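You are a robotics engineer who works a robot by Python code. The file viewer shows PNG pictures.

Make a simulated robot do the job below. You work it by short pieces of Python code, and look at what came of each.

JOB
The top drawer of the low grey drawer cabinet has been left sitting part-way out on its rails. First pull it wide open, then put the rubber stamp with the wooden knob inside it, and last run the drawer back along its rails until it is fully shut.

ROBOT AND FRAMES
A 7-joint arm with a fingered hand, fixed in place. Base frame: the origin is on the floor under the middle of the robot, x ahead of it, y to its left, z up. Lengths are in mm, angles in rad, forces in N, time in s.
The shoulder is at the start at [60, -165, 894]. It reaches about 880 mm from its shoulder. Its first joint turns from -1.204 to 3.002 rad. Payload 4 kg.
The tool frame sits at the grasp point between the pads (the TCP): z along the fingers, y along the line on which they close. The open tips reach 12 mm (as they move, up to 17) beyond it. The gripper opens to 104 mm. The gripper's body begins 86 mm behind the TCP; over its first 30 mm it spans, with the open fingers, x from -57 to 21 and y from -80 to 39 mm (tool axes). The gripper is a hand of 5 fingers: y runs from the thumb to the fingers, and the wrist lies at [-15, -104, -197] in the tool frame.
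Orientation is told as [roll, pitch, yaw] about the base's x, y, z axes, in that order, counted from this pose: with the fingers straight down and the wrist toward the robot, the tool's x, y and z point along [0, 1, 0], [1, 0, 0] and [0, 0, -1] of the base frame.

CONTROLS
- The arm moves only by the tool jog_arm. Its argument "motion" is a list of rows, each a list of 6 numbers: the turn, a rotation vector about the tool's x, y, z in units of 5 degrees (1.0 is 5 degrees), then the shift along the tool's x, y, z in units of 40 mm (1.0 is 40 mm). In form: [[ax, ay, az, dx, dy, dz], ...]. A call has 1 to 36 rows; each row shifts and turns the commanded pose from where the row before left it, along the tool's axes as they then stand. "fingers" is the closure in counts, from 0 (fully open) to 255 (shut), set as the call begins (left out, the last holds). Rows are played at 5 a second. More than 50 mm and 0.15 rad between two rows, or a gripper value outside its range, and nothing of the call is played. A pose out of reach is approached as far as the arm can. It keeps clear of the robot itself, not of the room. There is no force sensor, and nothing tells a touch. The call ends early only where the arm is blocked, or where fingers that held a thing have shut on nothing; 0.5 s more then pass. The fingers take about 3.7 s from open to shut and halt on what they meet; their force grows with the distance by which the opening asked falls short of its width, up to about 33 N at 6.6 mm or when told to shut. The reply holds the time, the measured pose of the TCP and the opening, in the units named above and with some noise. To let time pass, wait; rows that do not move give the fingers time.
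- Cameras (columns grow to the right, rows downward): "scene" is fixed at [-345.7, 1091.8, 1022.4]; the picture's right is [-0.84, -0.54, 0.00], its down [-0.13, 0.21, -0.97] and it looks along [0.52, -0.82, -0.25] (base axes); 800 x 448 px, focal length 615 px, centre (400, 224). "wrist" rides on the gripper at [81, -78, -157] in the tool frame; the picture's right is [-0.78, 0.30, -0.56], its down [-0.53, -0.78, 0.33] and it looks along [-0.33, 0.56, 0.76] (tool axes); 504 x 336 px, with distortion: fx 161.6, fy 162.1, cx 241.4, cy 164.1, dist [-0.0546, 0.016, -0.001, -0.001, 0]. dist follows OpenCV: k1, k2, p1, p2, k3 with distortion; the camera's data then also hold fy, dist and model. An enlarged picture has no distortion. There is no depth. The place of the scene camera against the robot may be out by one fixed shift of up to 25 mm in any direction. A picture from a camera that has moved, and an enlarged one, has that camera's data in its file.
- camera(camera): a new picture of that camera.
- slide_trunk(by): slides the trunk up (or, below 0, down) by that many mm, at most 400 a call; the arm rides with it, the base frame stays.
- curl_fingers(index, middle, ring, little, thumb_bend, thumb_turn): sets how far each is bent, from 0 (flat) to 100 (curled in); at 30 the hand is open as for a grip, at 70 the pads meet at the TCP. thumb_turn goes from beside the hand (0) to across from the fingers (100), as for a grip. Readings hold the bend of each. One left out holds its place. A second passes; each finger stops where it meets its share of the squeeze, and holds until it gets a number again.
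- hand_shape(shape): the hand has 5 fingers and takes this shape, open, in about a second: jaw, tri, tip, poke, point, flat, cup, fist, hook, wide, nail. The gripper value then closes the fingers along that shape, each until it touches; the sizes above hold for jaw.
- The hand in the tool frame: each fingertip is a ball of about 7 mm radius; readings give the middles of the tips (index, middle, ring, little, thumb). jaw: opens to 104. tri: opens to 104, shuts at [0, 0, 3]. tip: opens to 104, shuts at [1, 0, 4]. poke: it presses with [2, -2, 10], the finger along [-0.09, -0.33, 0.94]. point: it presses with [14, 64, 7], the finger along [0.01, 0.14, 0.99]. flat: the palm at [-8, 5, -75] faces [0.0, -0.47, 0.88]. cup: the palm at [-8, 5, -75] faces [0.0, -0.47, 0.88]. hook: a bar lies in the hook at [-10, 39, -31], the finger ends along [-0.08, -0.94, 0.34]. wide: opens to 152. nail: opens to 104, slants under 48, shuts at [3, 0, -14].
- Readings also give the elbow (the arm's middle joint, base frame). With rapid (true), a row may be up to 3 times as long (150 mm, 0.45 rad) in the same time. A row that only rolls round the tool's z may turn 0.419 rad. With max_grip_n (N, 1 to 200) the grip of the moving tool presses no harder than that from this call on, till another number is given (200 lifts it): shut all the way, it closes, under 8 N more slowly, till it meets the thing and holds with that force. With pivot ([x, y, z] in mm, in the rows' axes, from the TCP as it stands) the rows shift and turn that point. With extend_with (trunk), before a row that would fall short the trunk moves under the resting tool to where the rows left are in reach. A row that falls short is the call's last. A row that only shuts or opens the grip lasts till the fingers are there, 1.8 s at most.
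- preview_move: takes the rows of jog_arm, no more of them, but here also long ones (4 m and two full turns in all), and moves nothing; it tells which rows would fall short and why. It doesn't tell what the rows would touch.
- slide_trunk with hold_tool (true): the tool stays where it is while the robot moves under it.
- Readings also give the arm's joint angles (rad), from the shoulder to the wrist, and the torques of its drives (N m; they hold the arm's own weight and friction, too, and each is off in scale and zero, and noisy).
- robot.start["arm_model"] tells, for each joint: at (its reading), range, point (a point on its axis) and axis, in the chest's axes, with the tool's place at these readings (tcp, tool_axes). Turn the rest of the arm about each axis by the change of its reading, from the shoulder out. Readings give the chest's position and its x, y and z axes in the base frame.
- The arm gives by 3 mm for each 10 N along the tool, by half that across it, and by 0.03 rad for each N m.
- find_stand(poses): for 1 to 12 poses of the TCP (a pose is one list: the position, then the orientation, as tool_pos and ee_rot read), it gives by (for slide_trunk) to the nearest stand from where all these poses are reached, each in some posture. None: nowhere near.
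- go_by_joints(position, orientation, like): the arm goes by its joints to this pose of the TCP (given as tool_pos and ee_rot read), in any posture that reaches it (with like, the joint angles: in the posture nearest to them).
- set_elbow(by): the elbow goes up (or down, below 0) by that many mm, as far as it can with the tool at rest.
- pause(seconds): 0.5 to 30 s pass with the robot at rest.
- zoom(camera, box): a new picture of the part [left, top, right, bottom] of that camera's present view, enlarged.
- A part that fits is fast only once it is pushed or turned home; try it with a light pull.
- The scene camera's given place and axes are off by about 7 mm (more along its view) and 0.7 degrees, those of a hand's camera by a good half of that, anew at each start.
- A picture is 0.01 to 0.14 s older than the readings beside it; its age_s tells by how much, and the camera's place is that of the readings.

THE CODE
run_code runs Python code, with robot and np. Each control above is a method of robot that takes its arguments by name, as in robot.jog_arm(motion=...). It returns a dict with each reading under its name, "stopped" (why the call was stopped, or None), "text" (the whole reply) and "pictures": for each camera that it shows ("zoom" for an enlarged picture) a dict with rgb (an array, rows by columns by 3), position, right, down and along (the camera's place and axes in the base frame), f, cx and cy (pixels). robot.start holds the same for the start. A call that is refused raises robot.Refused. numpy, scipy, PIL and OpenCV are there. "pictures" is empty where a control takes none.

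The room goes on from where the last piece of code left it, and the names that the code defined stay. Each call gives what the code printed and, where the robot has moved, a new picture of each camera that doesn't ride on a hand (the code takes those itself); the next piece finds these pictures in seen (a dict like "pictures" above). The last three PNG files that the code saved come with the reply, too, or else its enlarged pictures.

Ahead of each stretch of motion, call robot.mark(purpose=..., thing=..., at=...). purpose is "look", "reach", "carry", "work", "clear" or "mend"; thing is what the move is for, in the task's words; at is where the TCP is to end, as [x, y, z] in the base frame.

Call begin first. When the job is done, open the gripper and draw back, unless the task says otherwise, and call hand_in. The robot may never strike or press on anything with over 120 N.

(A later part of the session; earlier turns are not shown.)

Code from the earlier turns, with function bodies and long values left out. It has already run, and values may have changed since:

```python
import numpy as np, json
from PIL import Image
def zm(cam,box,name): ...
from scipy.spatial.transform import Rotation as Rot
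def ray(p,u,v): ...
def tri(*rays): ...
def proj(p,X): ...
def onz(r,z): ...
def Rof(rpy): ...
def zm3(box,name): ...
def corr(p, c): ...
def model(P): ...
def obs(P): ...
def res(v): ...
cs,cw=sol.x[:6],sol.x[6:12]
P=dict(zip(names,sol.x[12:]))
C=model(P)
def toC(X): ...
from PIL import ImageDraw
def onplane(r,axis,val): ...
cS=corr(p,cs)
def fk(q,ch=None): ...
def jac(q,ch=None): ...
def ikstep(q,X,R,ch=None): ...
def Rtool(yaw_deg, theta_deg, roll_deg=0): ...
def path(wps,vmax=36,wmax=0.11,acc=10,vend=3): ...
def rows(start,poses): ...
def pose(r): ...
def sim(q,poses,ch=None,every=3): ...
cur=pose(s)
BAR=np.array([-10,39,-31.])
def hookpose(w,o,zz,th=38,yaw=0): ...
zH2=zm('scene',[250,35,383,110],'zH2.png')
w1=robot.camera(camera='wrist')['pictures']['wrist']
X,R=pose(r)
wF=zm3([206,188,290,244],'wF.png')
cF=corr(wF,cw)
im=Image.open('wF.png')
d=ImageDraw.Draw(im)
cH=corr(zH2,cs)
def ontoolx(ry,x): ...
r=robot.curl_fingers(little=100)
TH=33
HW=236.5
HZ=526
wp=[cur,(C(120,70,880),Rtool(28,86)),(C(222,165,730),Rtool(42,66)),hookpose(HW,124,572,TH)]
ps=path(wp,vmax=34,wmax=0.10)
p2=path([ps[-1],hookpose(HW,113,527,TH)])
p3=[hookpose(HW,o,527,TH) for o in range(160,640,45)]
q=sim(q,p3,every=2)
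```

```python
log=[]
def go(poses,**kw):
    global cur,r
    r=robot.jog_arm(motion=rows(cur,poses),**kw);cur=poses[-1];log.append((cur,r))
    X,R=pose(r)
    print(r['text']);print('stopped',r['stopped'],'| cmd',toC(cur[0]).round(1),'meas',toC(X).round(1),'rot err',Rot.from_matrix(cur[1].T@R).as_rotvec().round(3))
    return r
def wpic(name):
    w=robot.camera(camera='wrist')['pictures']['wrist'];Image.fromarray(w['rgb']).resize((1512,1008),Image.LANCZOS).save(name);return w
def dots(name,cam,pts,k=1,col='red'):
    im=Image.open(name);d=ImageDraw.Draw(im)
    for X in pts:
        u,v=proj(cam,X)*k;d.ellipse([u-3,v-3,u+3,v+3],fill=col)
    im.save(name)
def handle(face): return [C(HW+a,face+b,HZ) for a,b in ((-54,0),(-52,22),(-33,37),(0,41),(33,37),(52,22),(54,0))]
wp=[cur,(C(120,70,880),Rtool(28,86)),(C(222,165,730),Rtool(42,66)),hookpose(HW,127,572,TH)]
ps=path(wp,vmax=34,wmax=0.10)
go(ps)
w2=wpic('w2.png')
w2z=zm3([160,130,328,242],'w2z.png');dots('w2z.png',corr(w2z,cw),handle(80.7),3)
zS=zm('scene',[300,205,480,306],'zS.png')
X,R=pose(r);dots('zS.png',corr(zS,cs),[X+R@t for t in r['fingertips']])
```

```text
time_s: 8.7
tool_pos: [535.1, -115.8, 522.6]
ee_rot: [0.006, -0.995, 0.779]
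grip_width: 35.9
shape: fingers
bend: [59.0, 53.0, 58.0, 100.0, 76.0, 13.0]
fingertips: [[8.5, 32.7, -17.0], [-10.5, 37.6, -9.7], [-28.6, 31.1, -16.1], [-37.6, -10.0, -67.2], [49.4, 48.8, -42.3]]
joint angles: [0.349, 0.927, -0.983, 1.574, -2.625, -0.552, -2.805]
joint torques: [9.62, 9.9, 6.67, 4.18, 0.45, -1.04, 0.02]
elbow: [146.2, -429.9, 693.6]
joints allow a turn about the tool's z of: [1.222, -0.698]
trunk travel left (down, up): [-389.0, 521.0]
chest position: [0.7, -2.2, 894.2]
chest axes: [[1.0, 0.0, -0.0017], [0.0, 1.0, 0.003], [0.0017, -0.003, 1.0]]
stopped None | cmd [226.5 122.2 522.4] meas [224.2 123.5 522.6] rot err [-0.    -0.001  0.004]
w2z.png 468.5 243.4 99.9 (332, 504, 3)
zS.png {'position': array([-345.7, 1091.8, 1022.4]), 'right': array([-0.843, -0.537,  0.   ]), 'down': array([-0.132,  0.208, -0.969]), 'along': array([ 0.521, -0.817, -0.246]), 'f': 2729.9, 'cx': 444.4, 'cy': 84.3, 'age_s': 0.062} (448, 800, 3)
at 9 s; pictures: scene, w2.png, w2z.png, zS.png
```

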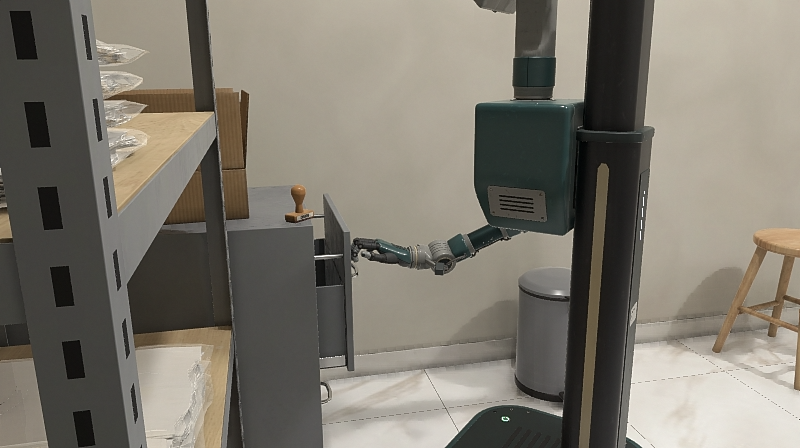

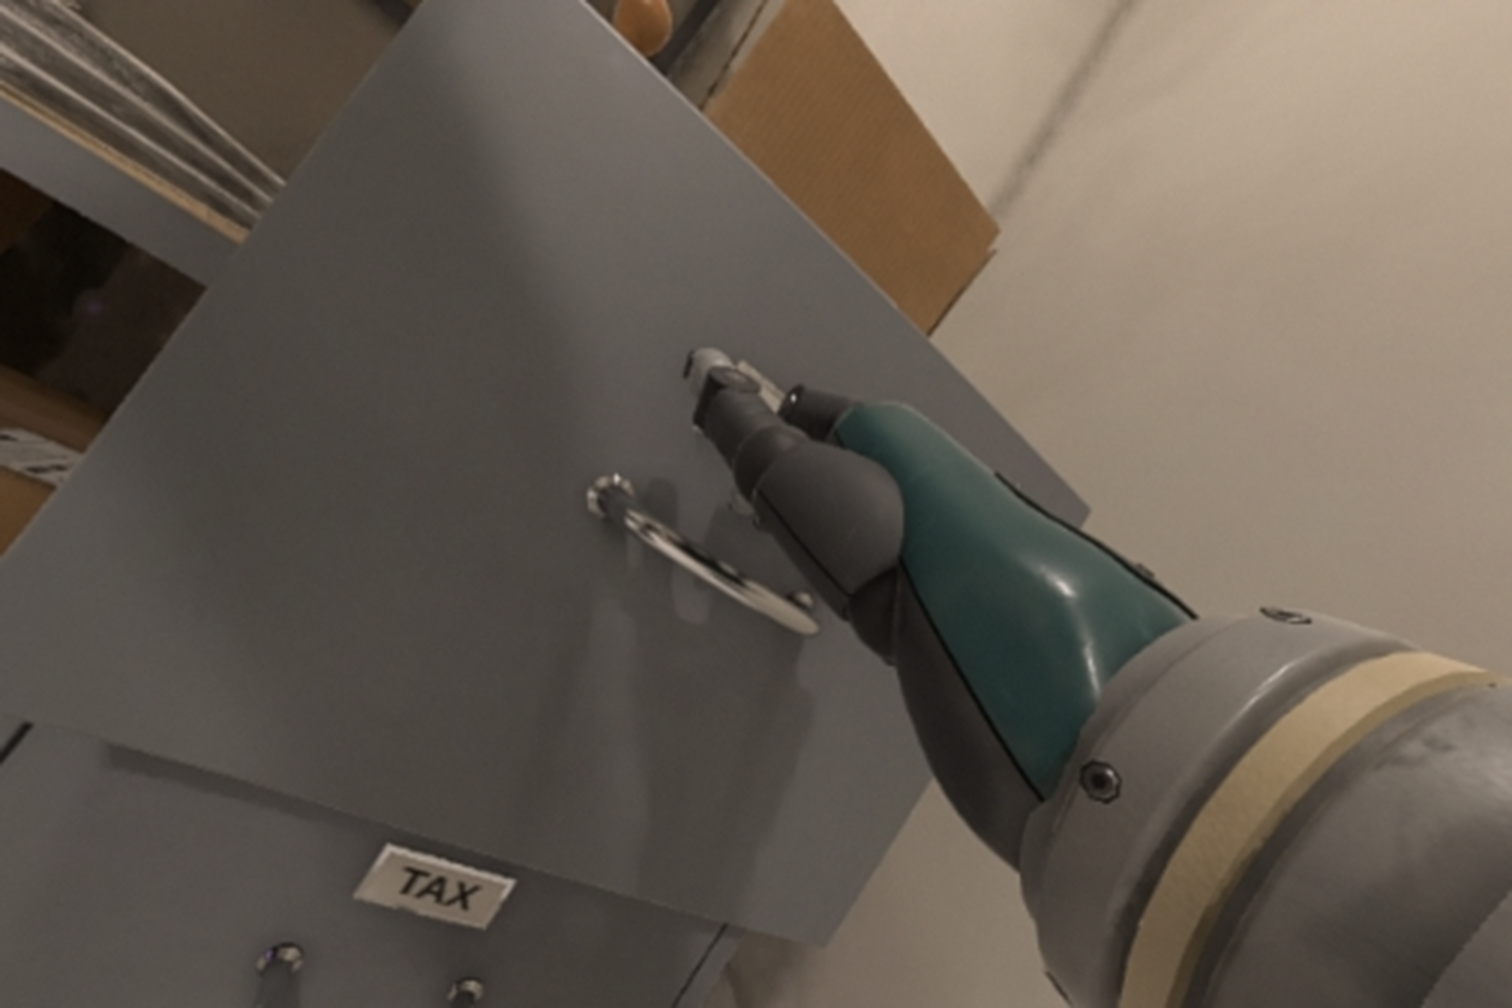

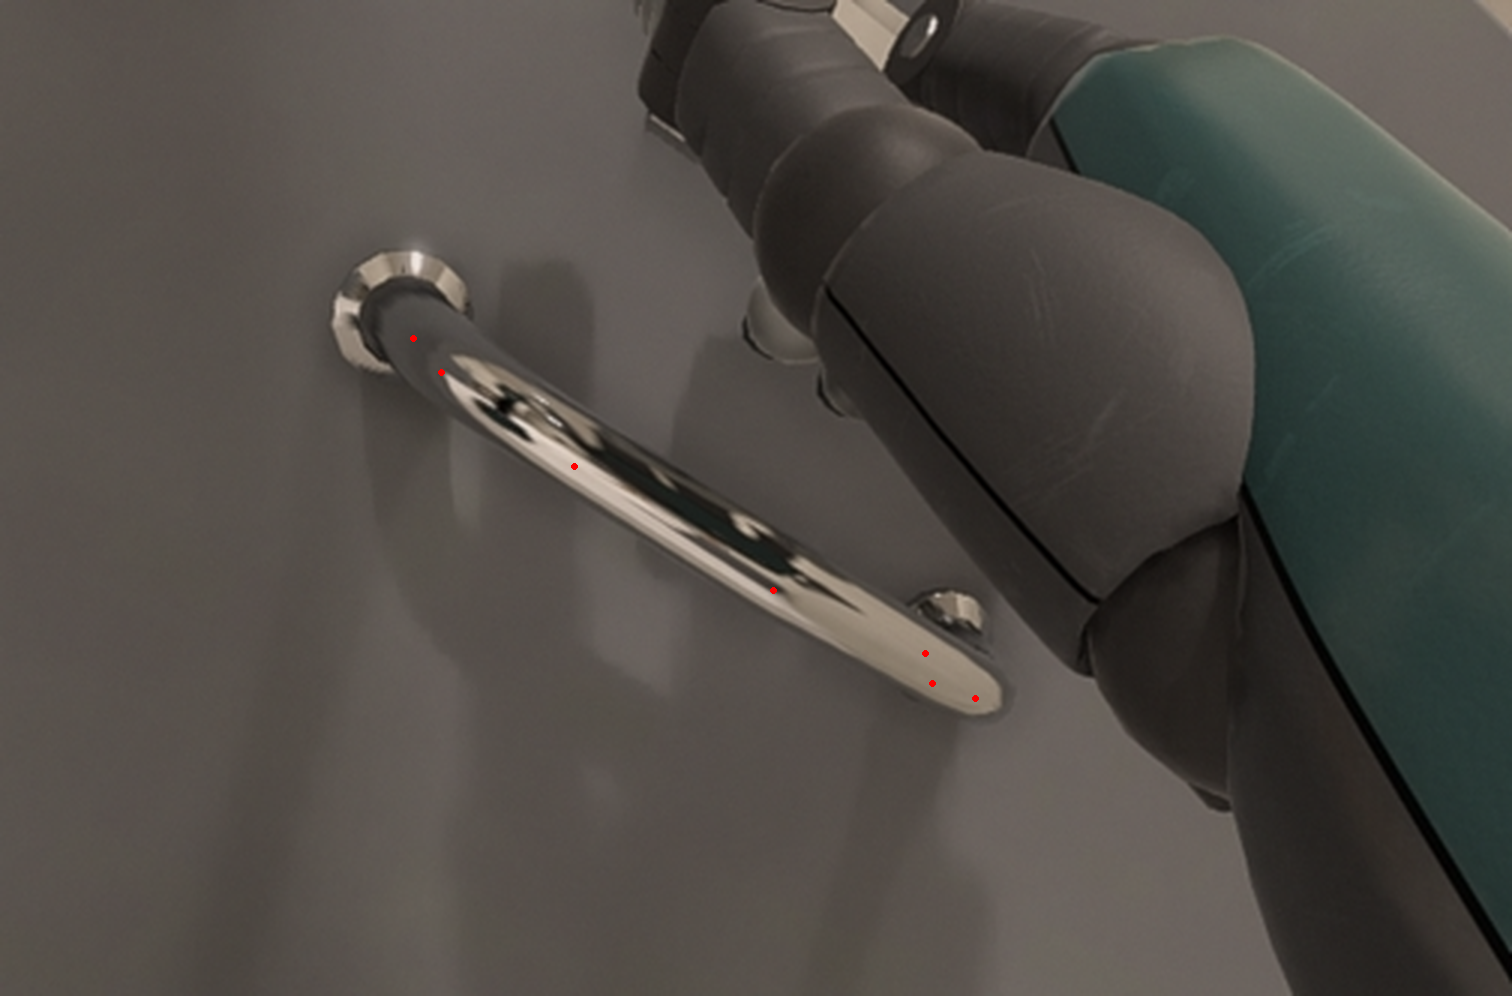

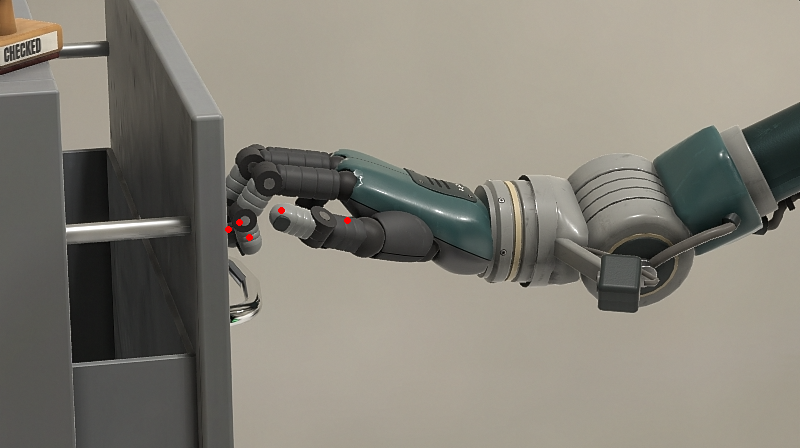

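```python
HZ=528.3
ps=path([cur,hookpose(HW+1,112,554,TH),hookpose(HW+1,111,529.5,TH)],vmax=12,acc=6,vend=3)
print([toC(x+rr@BAR).round(1) for x,rr in ps])
go(ps)
w3z=zm3([160,100,328,212],'w3z.png');dots('w3z.png',corr(w3z,cw),handle(80.7),3)
zS=zm('scene',[300,225,433,300],'zS.png')
X,R=pose(r);dots('zS.png',corr(zS,cs),[X+R@t for t in r['fingertips']]+[C(P['a'],80.7,P['h1'])])
```

```text
[array([236.8, 123.3, 569.3]), array([237.3, 115.7, 562.1]), array([237.5, 111.8, 551.5]), array([237.5, 111.2, 539.9]), array([237.5, 111. , 532.4]), array([237.5, 111. , 529.5])]
time_s: 10.2
tool_pos: [547.1, -106.6, 479.2]
ee_rot: [0.006, -0.995, 0.779]
grip_width: 35.9
shape: fingers
bend: [59.0, 53.0, 58.0, 100.0, 76.0, 13.0]
fingertips: [[8.5, 32.7, -17.0], [-10.5, 37.6, -9.7], [-28.6, 31.1, -16.1], [-37.6, -10.0, -67.2], [49.4, 48.8, -42.3]]
joint angles: [0.384, 0.819, -1.037, 1.396, -2.676, -0.63, -2.789]
joint torques: [11.39, 8.37, 5.61, 4.04, 0.36, -1.09, 0.11]
elbow: [159.7, -401.3, 669.5]
joints allow a turn about the tool's z of: [1.222, -0.698]
trunk travel left (down, up): [-389.0, 521.0]
chest position: [0.8, -2.1, 894.2]
chest axes: [[1.0, 0.0, -0.0018], [0.0, 1.0, 0.0029], [0.0018, -0.0029, 1.0]]
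stopped None | cmd [227.5 106.2 479.9] meas [226.2 108.5 479.2] rot err [-0.    -0.001  0.004]
w3z.png 469.9 243.5 189.6 (332, 504, 3)
zS.png {'position': array([-345.7, 1091.8, 1022.4]), 'right': array([-0.843, -0.537,  0.   ]), 'down': array([-0.132,  0.208, -0.969]), 'along': array([ 0.521, -0.817, -0.246]), 'f': 3676.2, 'cx': 600.1, 'cy': -6.0, 'age_s': 0.09} (448, 800, 3)
at 10 s; pictures: scene, w3z.png, zS.png
```

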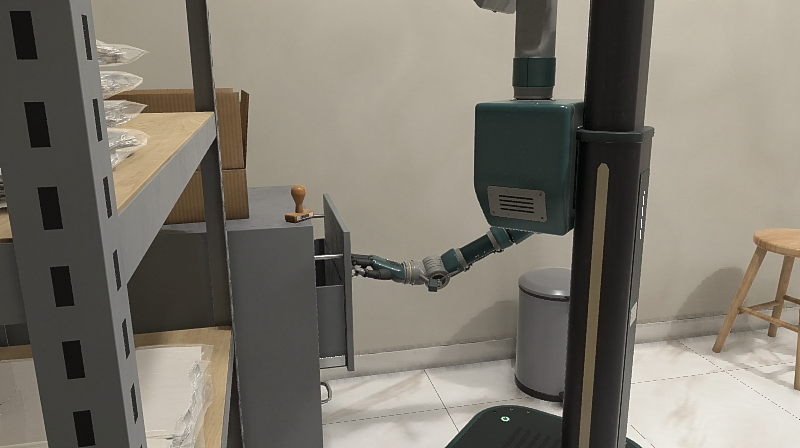

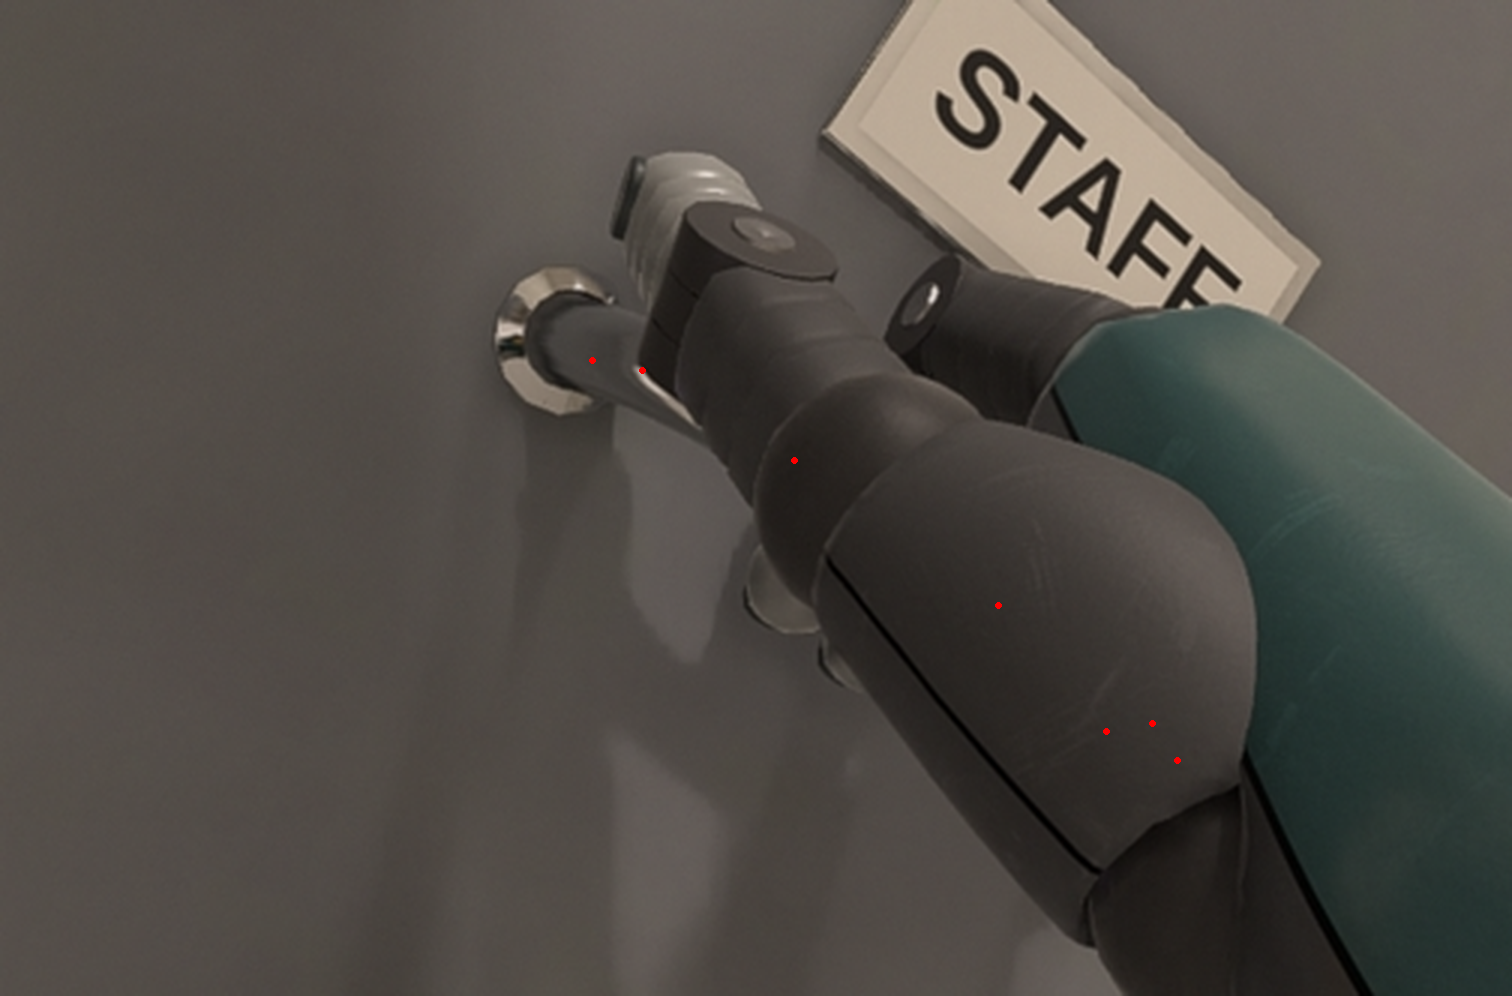

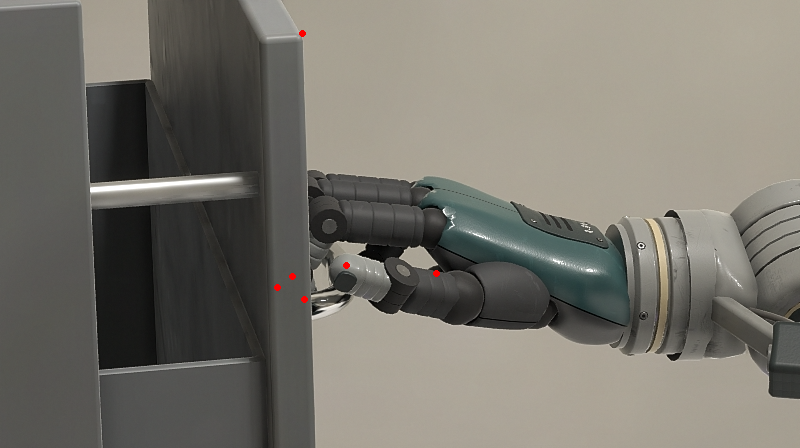

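```python
def face_from_scene(guess,name='zF.png'):
    # finds the outer edge of the drawer front's near side in an enlarged scene picture
    u,v=proj(cS,C(P['a'],guess,640))
    zf=robot.zoom(camera='scene',box=[int(u-60),int(v-35),int(u+73),int(v+40)])['pictures']['zoom'];Image.fromarray(zf['rgb']).save(name)
    cf=corr(zf,cs);g=zf['rgb'].astype(float).mean(2);out=[]
    for zz in (665,672):
        u,v=proj(cf,C(P['a'],guess,zz));v=int(round(v));u0=max(int(u)-90,0)
        row=g[v-3:v+4,u0:int(u)+90].mean(0);dd=np.diff(row);i=dd.argmax()
        ww=np.clip(dd[i-1:i+2],0,None);ui=u0+i+1+(ww@[-1,0,1])/ww.sum()
        out.append(round(float(onplane(ray(cf,ui,v),0,P['a'])[1]),1))
    return out
robot.mark(purpose='work',thing='top drawer, pull it wide open',at=[float(a) for a in hookpose(HW+1,301,529.5,TH)[0].round()])
ps=path([cur,hookpose(HW+1,301,529.5,TH)],vmax=20,acc=4,vend=3)
print([float(toC(x+rr@BAR).round(1)[1]) for x,rr in ps])
go(ps)
print('face',face_from_scene(260))
zS=zm('scene',[270,180,600,400],'zS.png')
```

```text
[114.0, 120.8, 131.3, 145.6, 163.7, 182.5, 201.3, 220.1, 238.9, 256.8, 271.7, 283.5, 292.3, 298.2, 301.0]
time_s: 13.6
tool_pos: [413.3, -239.1, 479.8]
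ee_rot: [0.008, -0.992, 0.781]
grip_width: 36.1
shape: fingers
bend: [60.0, 53.0, 57.0, 100.0, 76.0, 13.0]
fingertips: [[8.5, 32.7, -17.0], [-10.5, 37.6, -9.7], [-27.7, 31.7, -15.2], [-37.6, -10.0, -67.2], [49.4, 48.8, -42.3]]
joint angles: [0.035, 1.183, -0.963, 1.529, -2.569, -0.972, -2.857]
joint torques: [4.33, 14.49, 5.04, 1.74, 0.45, -1.28, 0.05]
elbow: [77.6, -471.2, 752.5]
joints allow a turn about the tool's z of: [2.967, -0.349]
trunk travel left (down, up): [-389.0, 521.0]
chest position: [0.2, -2.6, 894.3]
chest axes: [[1.0, 0.0, -0.0012], [0.0, 1.0, 0.0034], [0.0012, -0.0034, 1.0]]
stopped None | cmd [227.5 296.2 479.9] meas [225.  296.8 479.8] rot err [0.003 0.003 0.003]
face [265.4, 265.4]
zS.png {'position': array([-345.7, 1091.8, 1022.4]), 'right': array([-0.843, -0.537,  0.   ]), 'down': array([-0.132,  0.208, -0.969]), 'along': array([ 0.521, -0.817, -0.246]), 'f': 1253.2, 'cx': 328.7, 'cy': 89.6, 'age_s': 0.05} (448, 800, 3)
at 14 s; pictures: scene, zF.png, zS.png
```

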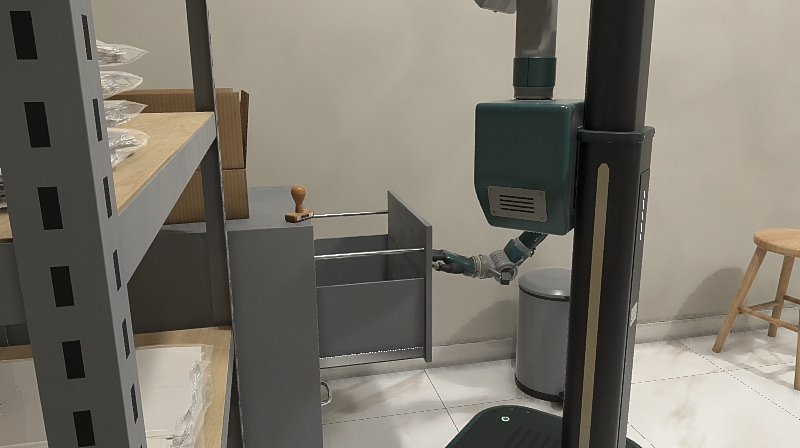

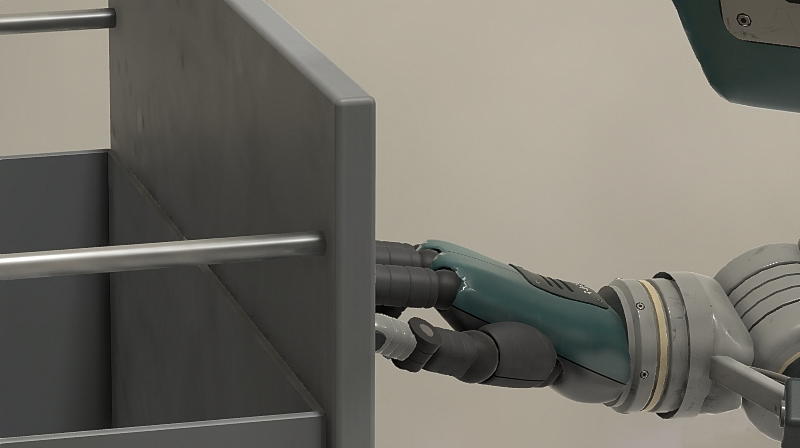

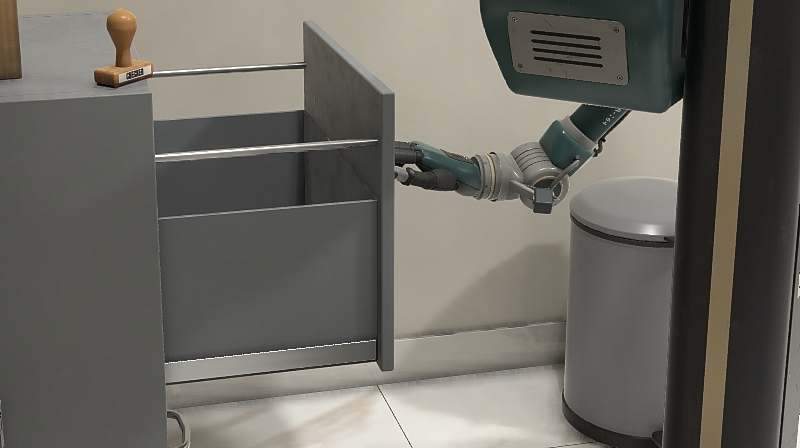

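```python
from scipy.ndimage import map_coordinates
def rail_end(guess):
    u,v=proj(cS,C(30,guess-15,373))
    zf=robot.zoom(camera='scene',box=[int(u-66),int(v-37),int(u+67),int(v+38)])['pictures']['zoom']
    cf=corr(zf,cs);g=zf['rgb'].astype(float).mean(2)
    os_=np.arange(guess-60,guess+5,0.25)
    val=np.mean([map_coordinates(g,(np.array([proj(cf,C(30,o,zz)) for o in os_])-0.5).T[::-1],order=1) for zz in (370,372,374,376)],0)
    dd=val[4:]-val[:-4];i=dd.argmin()
    return float(os_[i+2]),float(dd[i]),zf
e0,c0_,zf=rail_end(265.4);print(e0,c0_);Image.fromarray(zf['rgb']).save('zF.png')
OFF=265.4-e0
assert 12<OFF<22 and c0_<-25
face=265.4;bo=301
for k in range(12):
    ps=[hookpose(HW+1,bo+12,529.5,TH),hookpose(HW+1,bo+24,529.5,TH)];bo+=24
    r=robot.jog_arm(motion=rows(cur,ps));cur=ps[-1];log.append((cur,r))
    e,c_,zf=rail_end(face+24);nf=e+OFF
    lag=toC(cur[0])[1]-toC(r['tool_pos'])[1]
    print(k,r['time_s'],'face',round(nf,1),round(c_),'gap',round(bo-nf,1),'lag',round(lag,1),r['bend'],r['joint torques'],r['stopped'])
    adv=nf-face;face=nf
    if adv<21.5 or lag>3 or r['stopped'] or c_>-20 or bo-nf>40: break
Image.fromarray(zf['rgb']).save('zF.png')
print(r['text'])
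zS=zm('scene',[270,180,600,400],'zS.png')
```

```text
245.39999999999998 -55.060403141451715
0 14.3 face 291.1 -44 gap 33.9 lag -1.0 [60.0, 53.0, 57.0, 100.0, 76.0, 13.0] [4.76, 14.16, 4.76, 1.14, 0.53, -0.96, 0.1] None
1 15.2 face 315.6 -46 gap 33.4 lag -1.1 [60.0, 53.0, 57.0, 100.0, 76.0, 13.0] [5.0, 15.07, 5.01, 1.61, 0.58, -1.09, 0.21] None
2 16.1 face 339.9 -30 gap 33.1 lag -1.3 [60.0, 53.0, 57.0, 100.0, 76.0, 13.0] [4.1, 15.18, 4.57, 0.87, 0.58, -1.12, 0.05] None
3 16.9 face 363.9 -27 gap 33.1 lag -1.4 [60.0, 53.0, 57.0, 100.0, 76.0, 13.0] [3.1, 15.13, 3.73, 1.07, 0.46, -1.36, 0.06] None
4 17.7 face 388.1 -38 gap 32.9 lag -0.5 [60.0, 53.0, 57.0, 100.0, 76.0, 13.0] [3.27, 16.03, 3.55, 0.39, 0.69, -1.24, 0.12] None
5 18.5 face 412.4 -26 gap 32.6 lag -1.4 [60.0, 53.0, 57.0, 100.0, 76.0, 13.0] [2.35, 16.27, 3.16, 0.44, 0.3, -1.18, 0.07] None
6 19.3 face 436.4 -42 gap 32.6 lag -1.1 [60.0, 53.0, 57.0, 100.0, 76.0, 13.0] [1.99, 16.7, 3.16, 0.2, 0.35, -1.23, 0.12] None
7 20.1 face 460.1 -70 gap 32.9 lag -0.6 [60.0, 53.0, 57.0, 100.0, 76.0, 13.0] [2.1, 16.22, 2.57, -0.23, 0.53, -1.29, 0.01] None
8 20.9 face 486.1 -92 gap 30.9 lag -2.6 [60.0, 53.0, 57.0, 100.0, 76.0, 13.0] [1.63, 16.87, 2.2, -0.6, 0.57, -1.34, 0.12] None
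9 21.7 face 509.4 -100 gap 31.6 lag -1.4 [60.0, 53.0, 57.0, 100.0, 76.0, 13.0] [0.56, 16.83, 2.17, -1.14, 0.77, -1.32, 0.1] None
10 22.5 face 534.1 -103 gap 30.9 lag -1.0 [60.0, 53.0, 57.0, 100.0, 76.0, 13.0] [0.21, 17.21, 1.38, -1.32, 0.53, -1.21, 0.13] None
11 23.4 face 541.1 -115 gap 47.9 lag 9.6 [54.0, 53.0, 52.0, 100.0, 76.0, 13.0] [-7.4, 22.25, -3.08, -7.99, 0.78, -1.63, 0.05] None
time_s: 23.4
tool_pos: [218.6, -437.3, 478.1]
ee_rot: [-0.001, -0.97, 0.797]
grip_width: 35.3
shape: fingers
bend: [54.0, 53.0, 52.0, 100.0, 76.0, 13.0]
fingertips: [[7.9, 37.4, -15.4], [-10.5, 37.6, -9.7], [-28.1, 37.3, -13.7], [-37.6, -10.0, -67.2], [49.4, 48.8, -42.3]]
joint angles: [-0.36, 1.344, -1.045, 1.073, -2.466, -1.742, -2.848]
joint torques: [-7.4, 22.25, -3.08, -7.99, 0.78, -1.63, 0.05]
elbow: [41.4, -492.5, 802.1]
joints allow a turn about the tool's z of: [2.967, -0.349]
trunk travel left (down, up): [-389.0, 521.0]
chest position: [0.8, -0.7, 894.1]
chest axes: [[1.0, 0.0037, -0.0023], [-0.0037, 1.0, 0.0019], [0.0023, -0.0019, 1.0]]
zS.png {'position': array([-345.7, 1091.8, 1022.4]), 'right': array([-0.843, -0.537,  0.   ]), 'down': array([-0.132,  0.208, -0.969]), 'along': array([ 0.521, -0.817, -0.246]), 'f': 1253.2, 'cx': 328.7, 'cy': 89.6, 'age_s': 0.081} (448, 800, 3)
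at 23 s; pictures: scene, zF.png, zS.png
```

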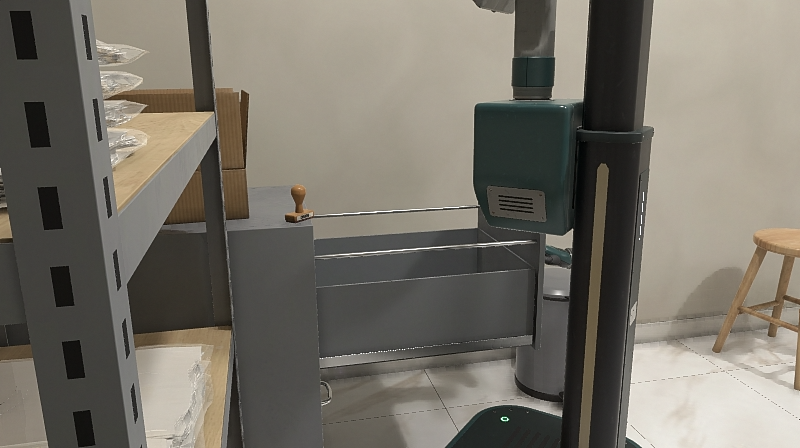

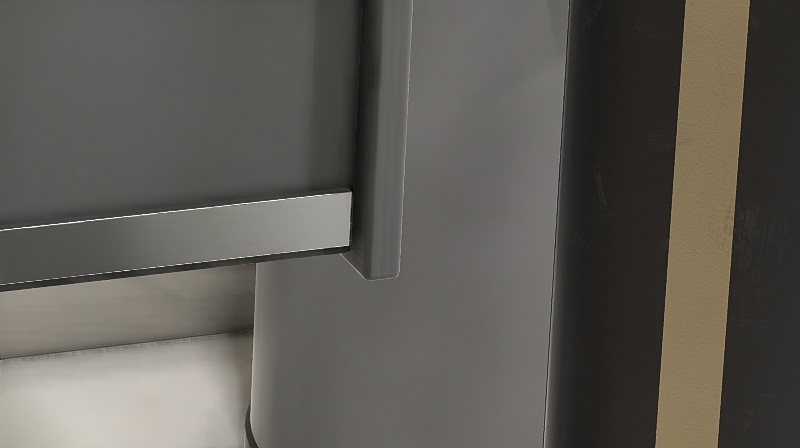

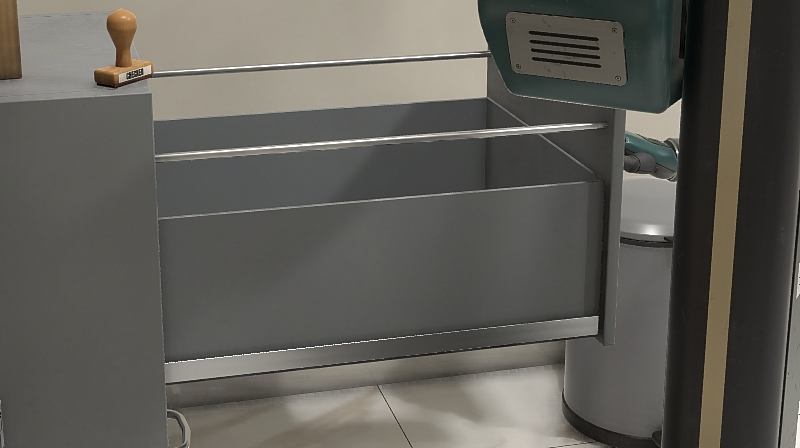

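```python
ps=[hookpose(HW+1,o,zz,TH) for o,zz in ((581,529.5),(572,529.5),(567.5,531),(566.5,538),(566.5,548),(568,559),(574,570),(581,579),(585,584))]
robot.mark(purpose='clear',thing='handle of the top drawer',at=[float(a) for a in ps[-1][0].round()])
go(ps)
e,c_,zf=rail_end(541);print('face',e+OFF)
FACE=e+OFF
def boxd(X,lo,hi):
    X=np.atleast_2d(X);return np.linalg.norm(np.maximum(0,np.maximum(np.array(lo)-X,X-np.array(hi))),axis=1).min()
def obstacles(face):
    return {'front':([25,face-16,351],[445,face,685]),'rodN':([35,0,619],[46,face,630]),'rodF':([424,0,619],[435,face,630]),'sideN':([33,0,360],[43,face,557]),'sideF':([427,0,360],[437,face,557]),
      'cab':([0,-620,0],[472,0,707]),'box':([90,-600,707],[400,-112,985]),'shelf':([-1000,-650,0],[-45,-160,2000]),'wall':([643,-999,0],[700,2000,2500])}
def clear(q,face,ch=None):
    X,R,pts,_=fk(q,ch);T=lambda t:X+R@np.array(t,float)
    caps={'upper':(pts[1],pts[3],60),'fore':(pts[3],pts[5],60),'wrist':(pts[5],T([-15,-40,-120]),48),'palm':(T([-15,-40,-120]),T([-15,15,-85]),42),'cam':(T([81,-78,-157]),T([85,-90,-175]),28),'fing':(T([-15,45,-50]),T([-15,35,-5]),35),'thumb':(T([0,-30,-60]),T([0,-40,0]),15)}
    best=(1e9,)
    for n,(a,b,rad) in caps.items():
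        L=np.array([toC(a+(b-a)*t) for t in np.linspace(0,1,15)])
        for m,(lo,hi) in obstacles(face).items():
            best=min(best,(round(float(boxd(L,lo,hi)-rad)),n,m))
    return best
def sim2(q,poses,face,ch=None,every=2):
    for i,(x,rr) in enumerate(poses):
        q,e=ikstep(q,x,rr,ch)
        if i%every==0 or i==len(poses)-1:
            pts=fk(q,ch)[2];print(i,'tcp',toC(x).round(),'q',q.round(2),'elb',toC(pts[3]).round(),'wr',toC(pts[5]).round(),round(e,3),clear(q,face,ch))
    return q
wp=[cur,(C(235,592,690),Rtool(45,48)),(C(242,500,750),Rtool(38,62)),(C(200,250,810),Rtool(20,78)),(C(52,-14,850),Rtool(0,90))]
ps=path(wp,vmax=36,wmax=0.10);q=sim2(np.array(r['joint angles']),ps,FACE)
print(len(ps),robot.preview_move(motion=rows(cur,ps))['text'])
p2=path([ps[-1],(C(52,-24,774),Rtool(0,90))]);q=sim2(q,p2,FACE)
p3=path([p2[-1],(C(60,-10,815),Rtool(0,90)),(C(215,160,760),Rtool(0,90)),(C(250,190,600),Rtool(0,90)),(C(250,190,440),Rtool(0,90))]);q=sim2(q,p3,FACE)
```

```text
time_s: 25.8
tool_pos: [213.4, -440.9, 535.2]
ee_rot: [0.005, -0.996, 0.782]
grip_width: 35.4
shape: fingers
bend: [60.0, 53.0, 58.0, 100.0, 76.0, 13.0]
fingertips: [[8.2, 33.4, -17.0], [-10.5, 37.6, -9.7], [-28.5, 31.1, -15.3], [-37.6, -10.0, -67.2], [49.4, 48.8, -42.3]]
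joint angles: [-0.452, 1.531, -1.075, 1.274, -2.349, -1.792, -2.927]
joint torques: [1.36, 16.15, 1.14, -1.12, 0.26, -1.19, 0.12]
elbow: [55.5, -502.3, 862.9]
joints allow a turn about the tool's z of: [5.585, -0.175]
trunk travel left (down, up): [-389.0, 521.0]
chest position: [1.4, -4.5, 894.1]
chest axes: [[1.0, 0.0, -0.0002], [0.0, 1.0, 0.0044], [0.0002, -0.0044, 1.0]]
stopped None | cmd [227.5 580.2 534.4] meas [226.  580.8 535.2] rot err [-0.001  0.001  0.003]
face 541.25
0 tcp [228. 582. 542.] q [-0.45  1.55 -1.08  1.28 -2.34 -1.8  -2.92] elb [160. 736. 866.] wr [243. 804. 564.] 0.0 (-10, 'fing', 'front')
2 tcp [229. 588. 586.] q [-0.51  1.73 -1.14  1.42 -2.26 -1.83 -2.98] elb [179. 716. 920.] wr [244. 808. 620.] 0.0 (-6, 'fing', 'front')
4 tcp [233. 592. 656.] q [-0.48  2.   -1.3   1.61 -2.19 -1.85 -3.  ] elb [ 190.  674. 1001.] wr [248. 807. 715.] 0.004 (-5, 'fing', 'front')
6 tcp [238. 572. 716.] q [-0.49  2.3  -1.37  1.82 -2.12 -1.8  -2.97] elb [ 183.  609. 1079.] wr [247. 774. 812.] 0.0 (22, 'fing', 'front')
8 tcp [242. 510. 746.] q [-0.47  2.57 -1.31  2.06 -1.99 -1.61 -2.88] elb [ 155.  546. 1136.] wr [235. 698. 865.] 0.01 (25, 'thumb', 'front')
10 tcp [239. 444. 769.] q [ 0.13  2.57 -1.11  2.24 -2.21 -0.9  -2.48] elb [  44.  654. 1167.] wr [220. 617. 902.] 0.025 (65, 'thumb', 'front')
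12 tcp [229. 377. 785.] q [ 0.27  2.57 -0.84  2.38 -2.22 -0.48 -2.23] elb [  19.  676. 1164.] wr [199. 537. 938.] 0.004 (127, 'thumb', 'front')
14 tcp [215. 310. 799.] q [ 0.2   2.55 -0.48  2.44 -2.02 -0.16 -2.13] elb [  35.  660. 1168.] wr [175. 458. 962.] 0.0 (174, 'upper', 'front')
16 tcp [198. 244. 811.] q [ 0.04  2.46 -0.04  2.42 -1.86  0.22 -2.01] elb [  81.  639. 1157.] wr [150. 378. 983.] 0.0 (174, 'upper', 'front')
18 tcp [175. 179. 823.] q [-0.18  2.57  0.32  2.33 -1.76  0.42 -1.82] elb [  99.  571. 1173.] wr [ 121.  301. 1003.] 0.0 (166, 'fing', 'cab')
20 tcp [144. 118. 833.] q [-0.47  2.57  0.75  2.19 -1.66  0.78 -1.76] elb [ 148.  514. 1147.] wr [  86.  227. 1019.] 0.001 (131, 'fing', 'cab')
22 tcp [107.  59. 842.] q [-0.9   2.57  1.28  2.02 -1.72  1.24 -1.71] elb [ 208.  448. 1072.] wr [  61.  165. 1037.] 0.051 (119, 'fing', 'cab')
24 tcp [ 72.  11. 847.] q [-1.14  2.57  1.55  1.88 -1.81  1.52 -1.65] elb [ 231.  423. 1016.] wr [  85.  140. 1054.] 0.225 (118, 'fing', 'box')
26 tcp [ 54. -12. 850.] q [-1.15  2.57  1.57  1.83 -1.8   1.56 -1.6 ] elb [ 232.  422. 1013.] wr [  99.  135. 1062.] 0.317 (123, 'fing', 'box')
27 tcp [ 52. -14. 850.] q [-1.15  2.57  1.57  1.82 -1.8   1.56 -1.6 ] elb [ 232.  422. 1013.] wr [ 100.  134. 1062.] 0.326 (124, 'fing', 'box')
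28 would fall short: row 23, 24, 25, 26, 27 (row 23: joint 2 at its end (1 is at the shoulder); short by 8.0 mm and 0.0 rad; another posture of the arm reaches the last pose; with extend_with the robot looks for a place from which the rows are in reach)
fingertips at the last pose, as now bent (base frame): [[541.0, 112.0, 869.0], [545.0, 94.0, 862.0], [539.0, 76.0, 867.0], [498.0, 66.0, 919.0], [557.0, 153.0, 894.0]]
0 tcp [ 52. -15. 843.] q [-1.15  2.57  1.56  1.83 -1.81  1.55 -1.59] elb [ 232.  422. 1013.] wr [ 100.  133. 1057.] 0.327 (123, 'fing', 'box')
2 tcp [ 52. -20. 803.] q [-1.15  2.57  1.47  1.86 -1.85  1.48 -1.52] elb [ 233.  422. 1011.] wr [ 100.  130. 1027.] 0.339 (101, 'fing', 'cab')
4 tcp [ 52. -24. 777.] q [-1.15  2.57  1.41  1.88 -1.89  1.43 -1.48] elb [ 233.  422. 1010.] wr [ 102.  129. 1007.] 0.352 (84, 'fing', 'cab')
5 tcp [ 52. -24. 774.] q [-1.15  2.57  1.41  1.88 -1.89  1.43 -1.47] elb [ 233.  421. 1010.] wr [ 102.  129. 1005.] 0.354 (83, 'fing', 'cab')
0 tcp [ 53. -22. 782.] q [-1.15  2.57  1.42  1.88 -1.88  1.44 -1.49] elb [ 233.  422. 1011.] wr [ 101.  129. 1010.] 0.347 (87, 'fing', 'cab')
2 tcp [ 65.  -3. 815.] q [-1.15  2.57  1.49  1.88 -1.84  1.49 -1.57] elb [ 233.  422. 1012.] wr [  93.  134. 1032.] 0.279 (106, 'fing', 'cab')
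4 tcp [111.  51. 806.] q [-1.15  2.57  1.46  1.99 -1.85  1.45 -1.64] elb [ 233.  422. 1011.] wr [  68.  146. 1009.] 0.068 (86, 'fing', 'cab')
6 tcp [158. 103. 792.] q [-1.15  2.41  1.41  2.09 -1.88  1.39 -1.73] elb [245. 470. 999.] wr [ 95. 187. 989.] 0.0 (91, 'fing', 'cab')
8 tcp [205. 151. 769.] q [-1.15  2.21  1.33  2.16 -1.93  1.3  -1.85] elb [249. 537. 977.] wr [142. 235. 966.] 0.0 (117, 'fing', 'cab')
10 tcp [234. 177. 711.] q [-1.15  2.11  1.13  2.18 -2.06  1.14 -1.85] elb [247. 568. 963.] wr [171. 261. 908.] 0.0 (127, 'fing', 'cab')
12 tcp [247. 188. 642.] q [-1.15  2.14  0.88  2.16 -2.26  0.96 -1.72] elb [249. 562. 961.] wr [184. 272. 839.] 0.0 (107, 'fing', 'rodF')
14 tcp [250. 190. 570.] q [-1.15  2.3   0.6   2.09 -2.52  0.79 -1.39] elb [252. 511. 974.] wr [187. 274. 768.] 0.001 (96, 'fing', 'rodF')
16 tcp [250. 190. 500.] q [-1.15  2.57  0.33  1.98 -2.86  0.68 -0.83] elb [241. 430. 993.] wr [197. 272. 717.] 0.071 (83, 'fing', 'sideF')
18 tcp [250. 190. 454.] q [-1.15  2.57  0.35  1.92 -2.86  0.71 -0.76] elb [241. 429. 993.] wr [214. 260. 723.] 0.212 (50, 'fing', 'rodF')
20 tcp [250. 190. 440.] q [-1.15  2.57  0.36  1.91 -2.86  0.71 -0.73] elb [241. 429. 993.] wr [218. 257. 724.] 0.255 (41, 'fing', 'rodF')
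at 26 s; pictures: scene, 072_zoom.png
```

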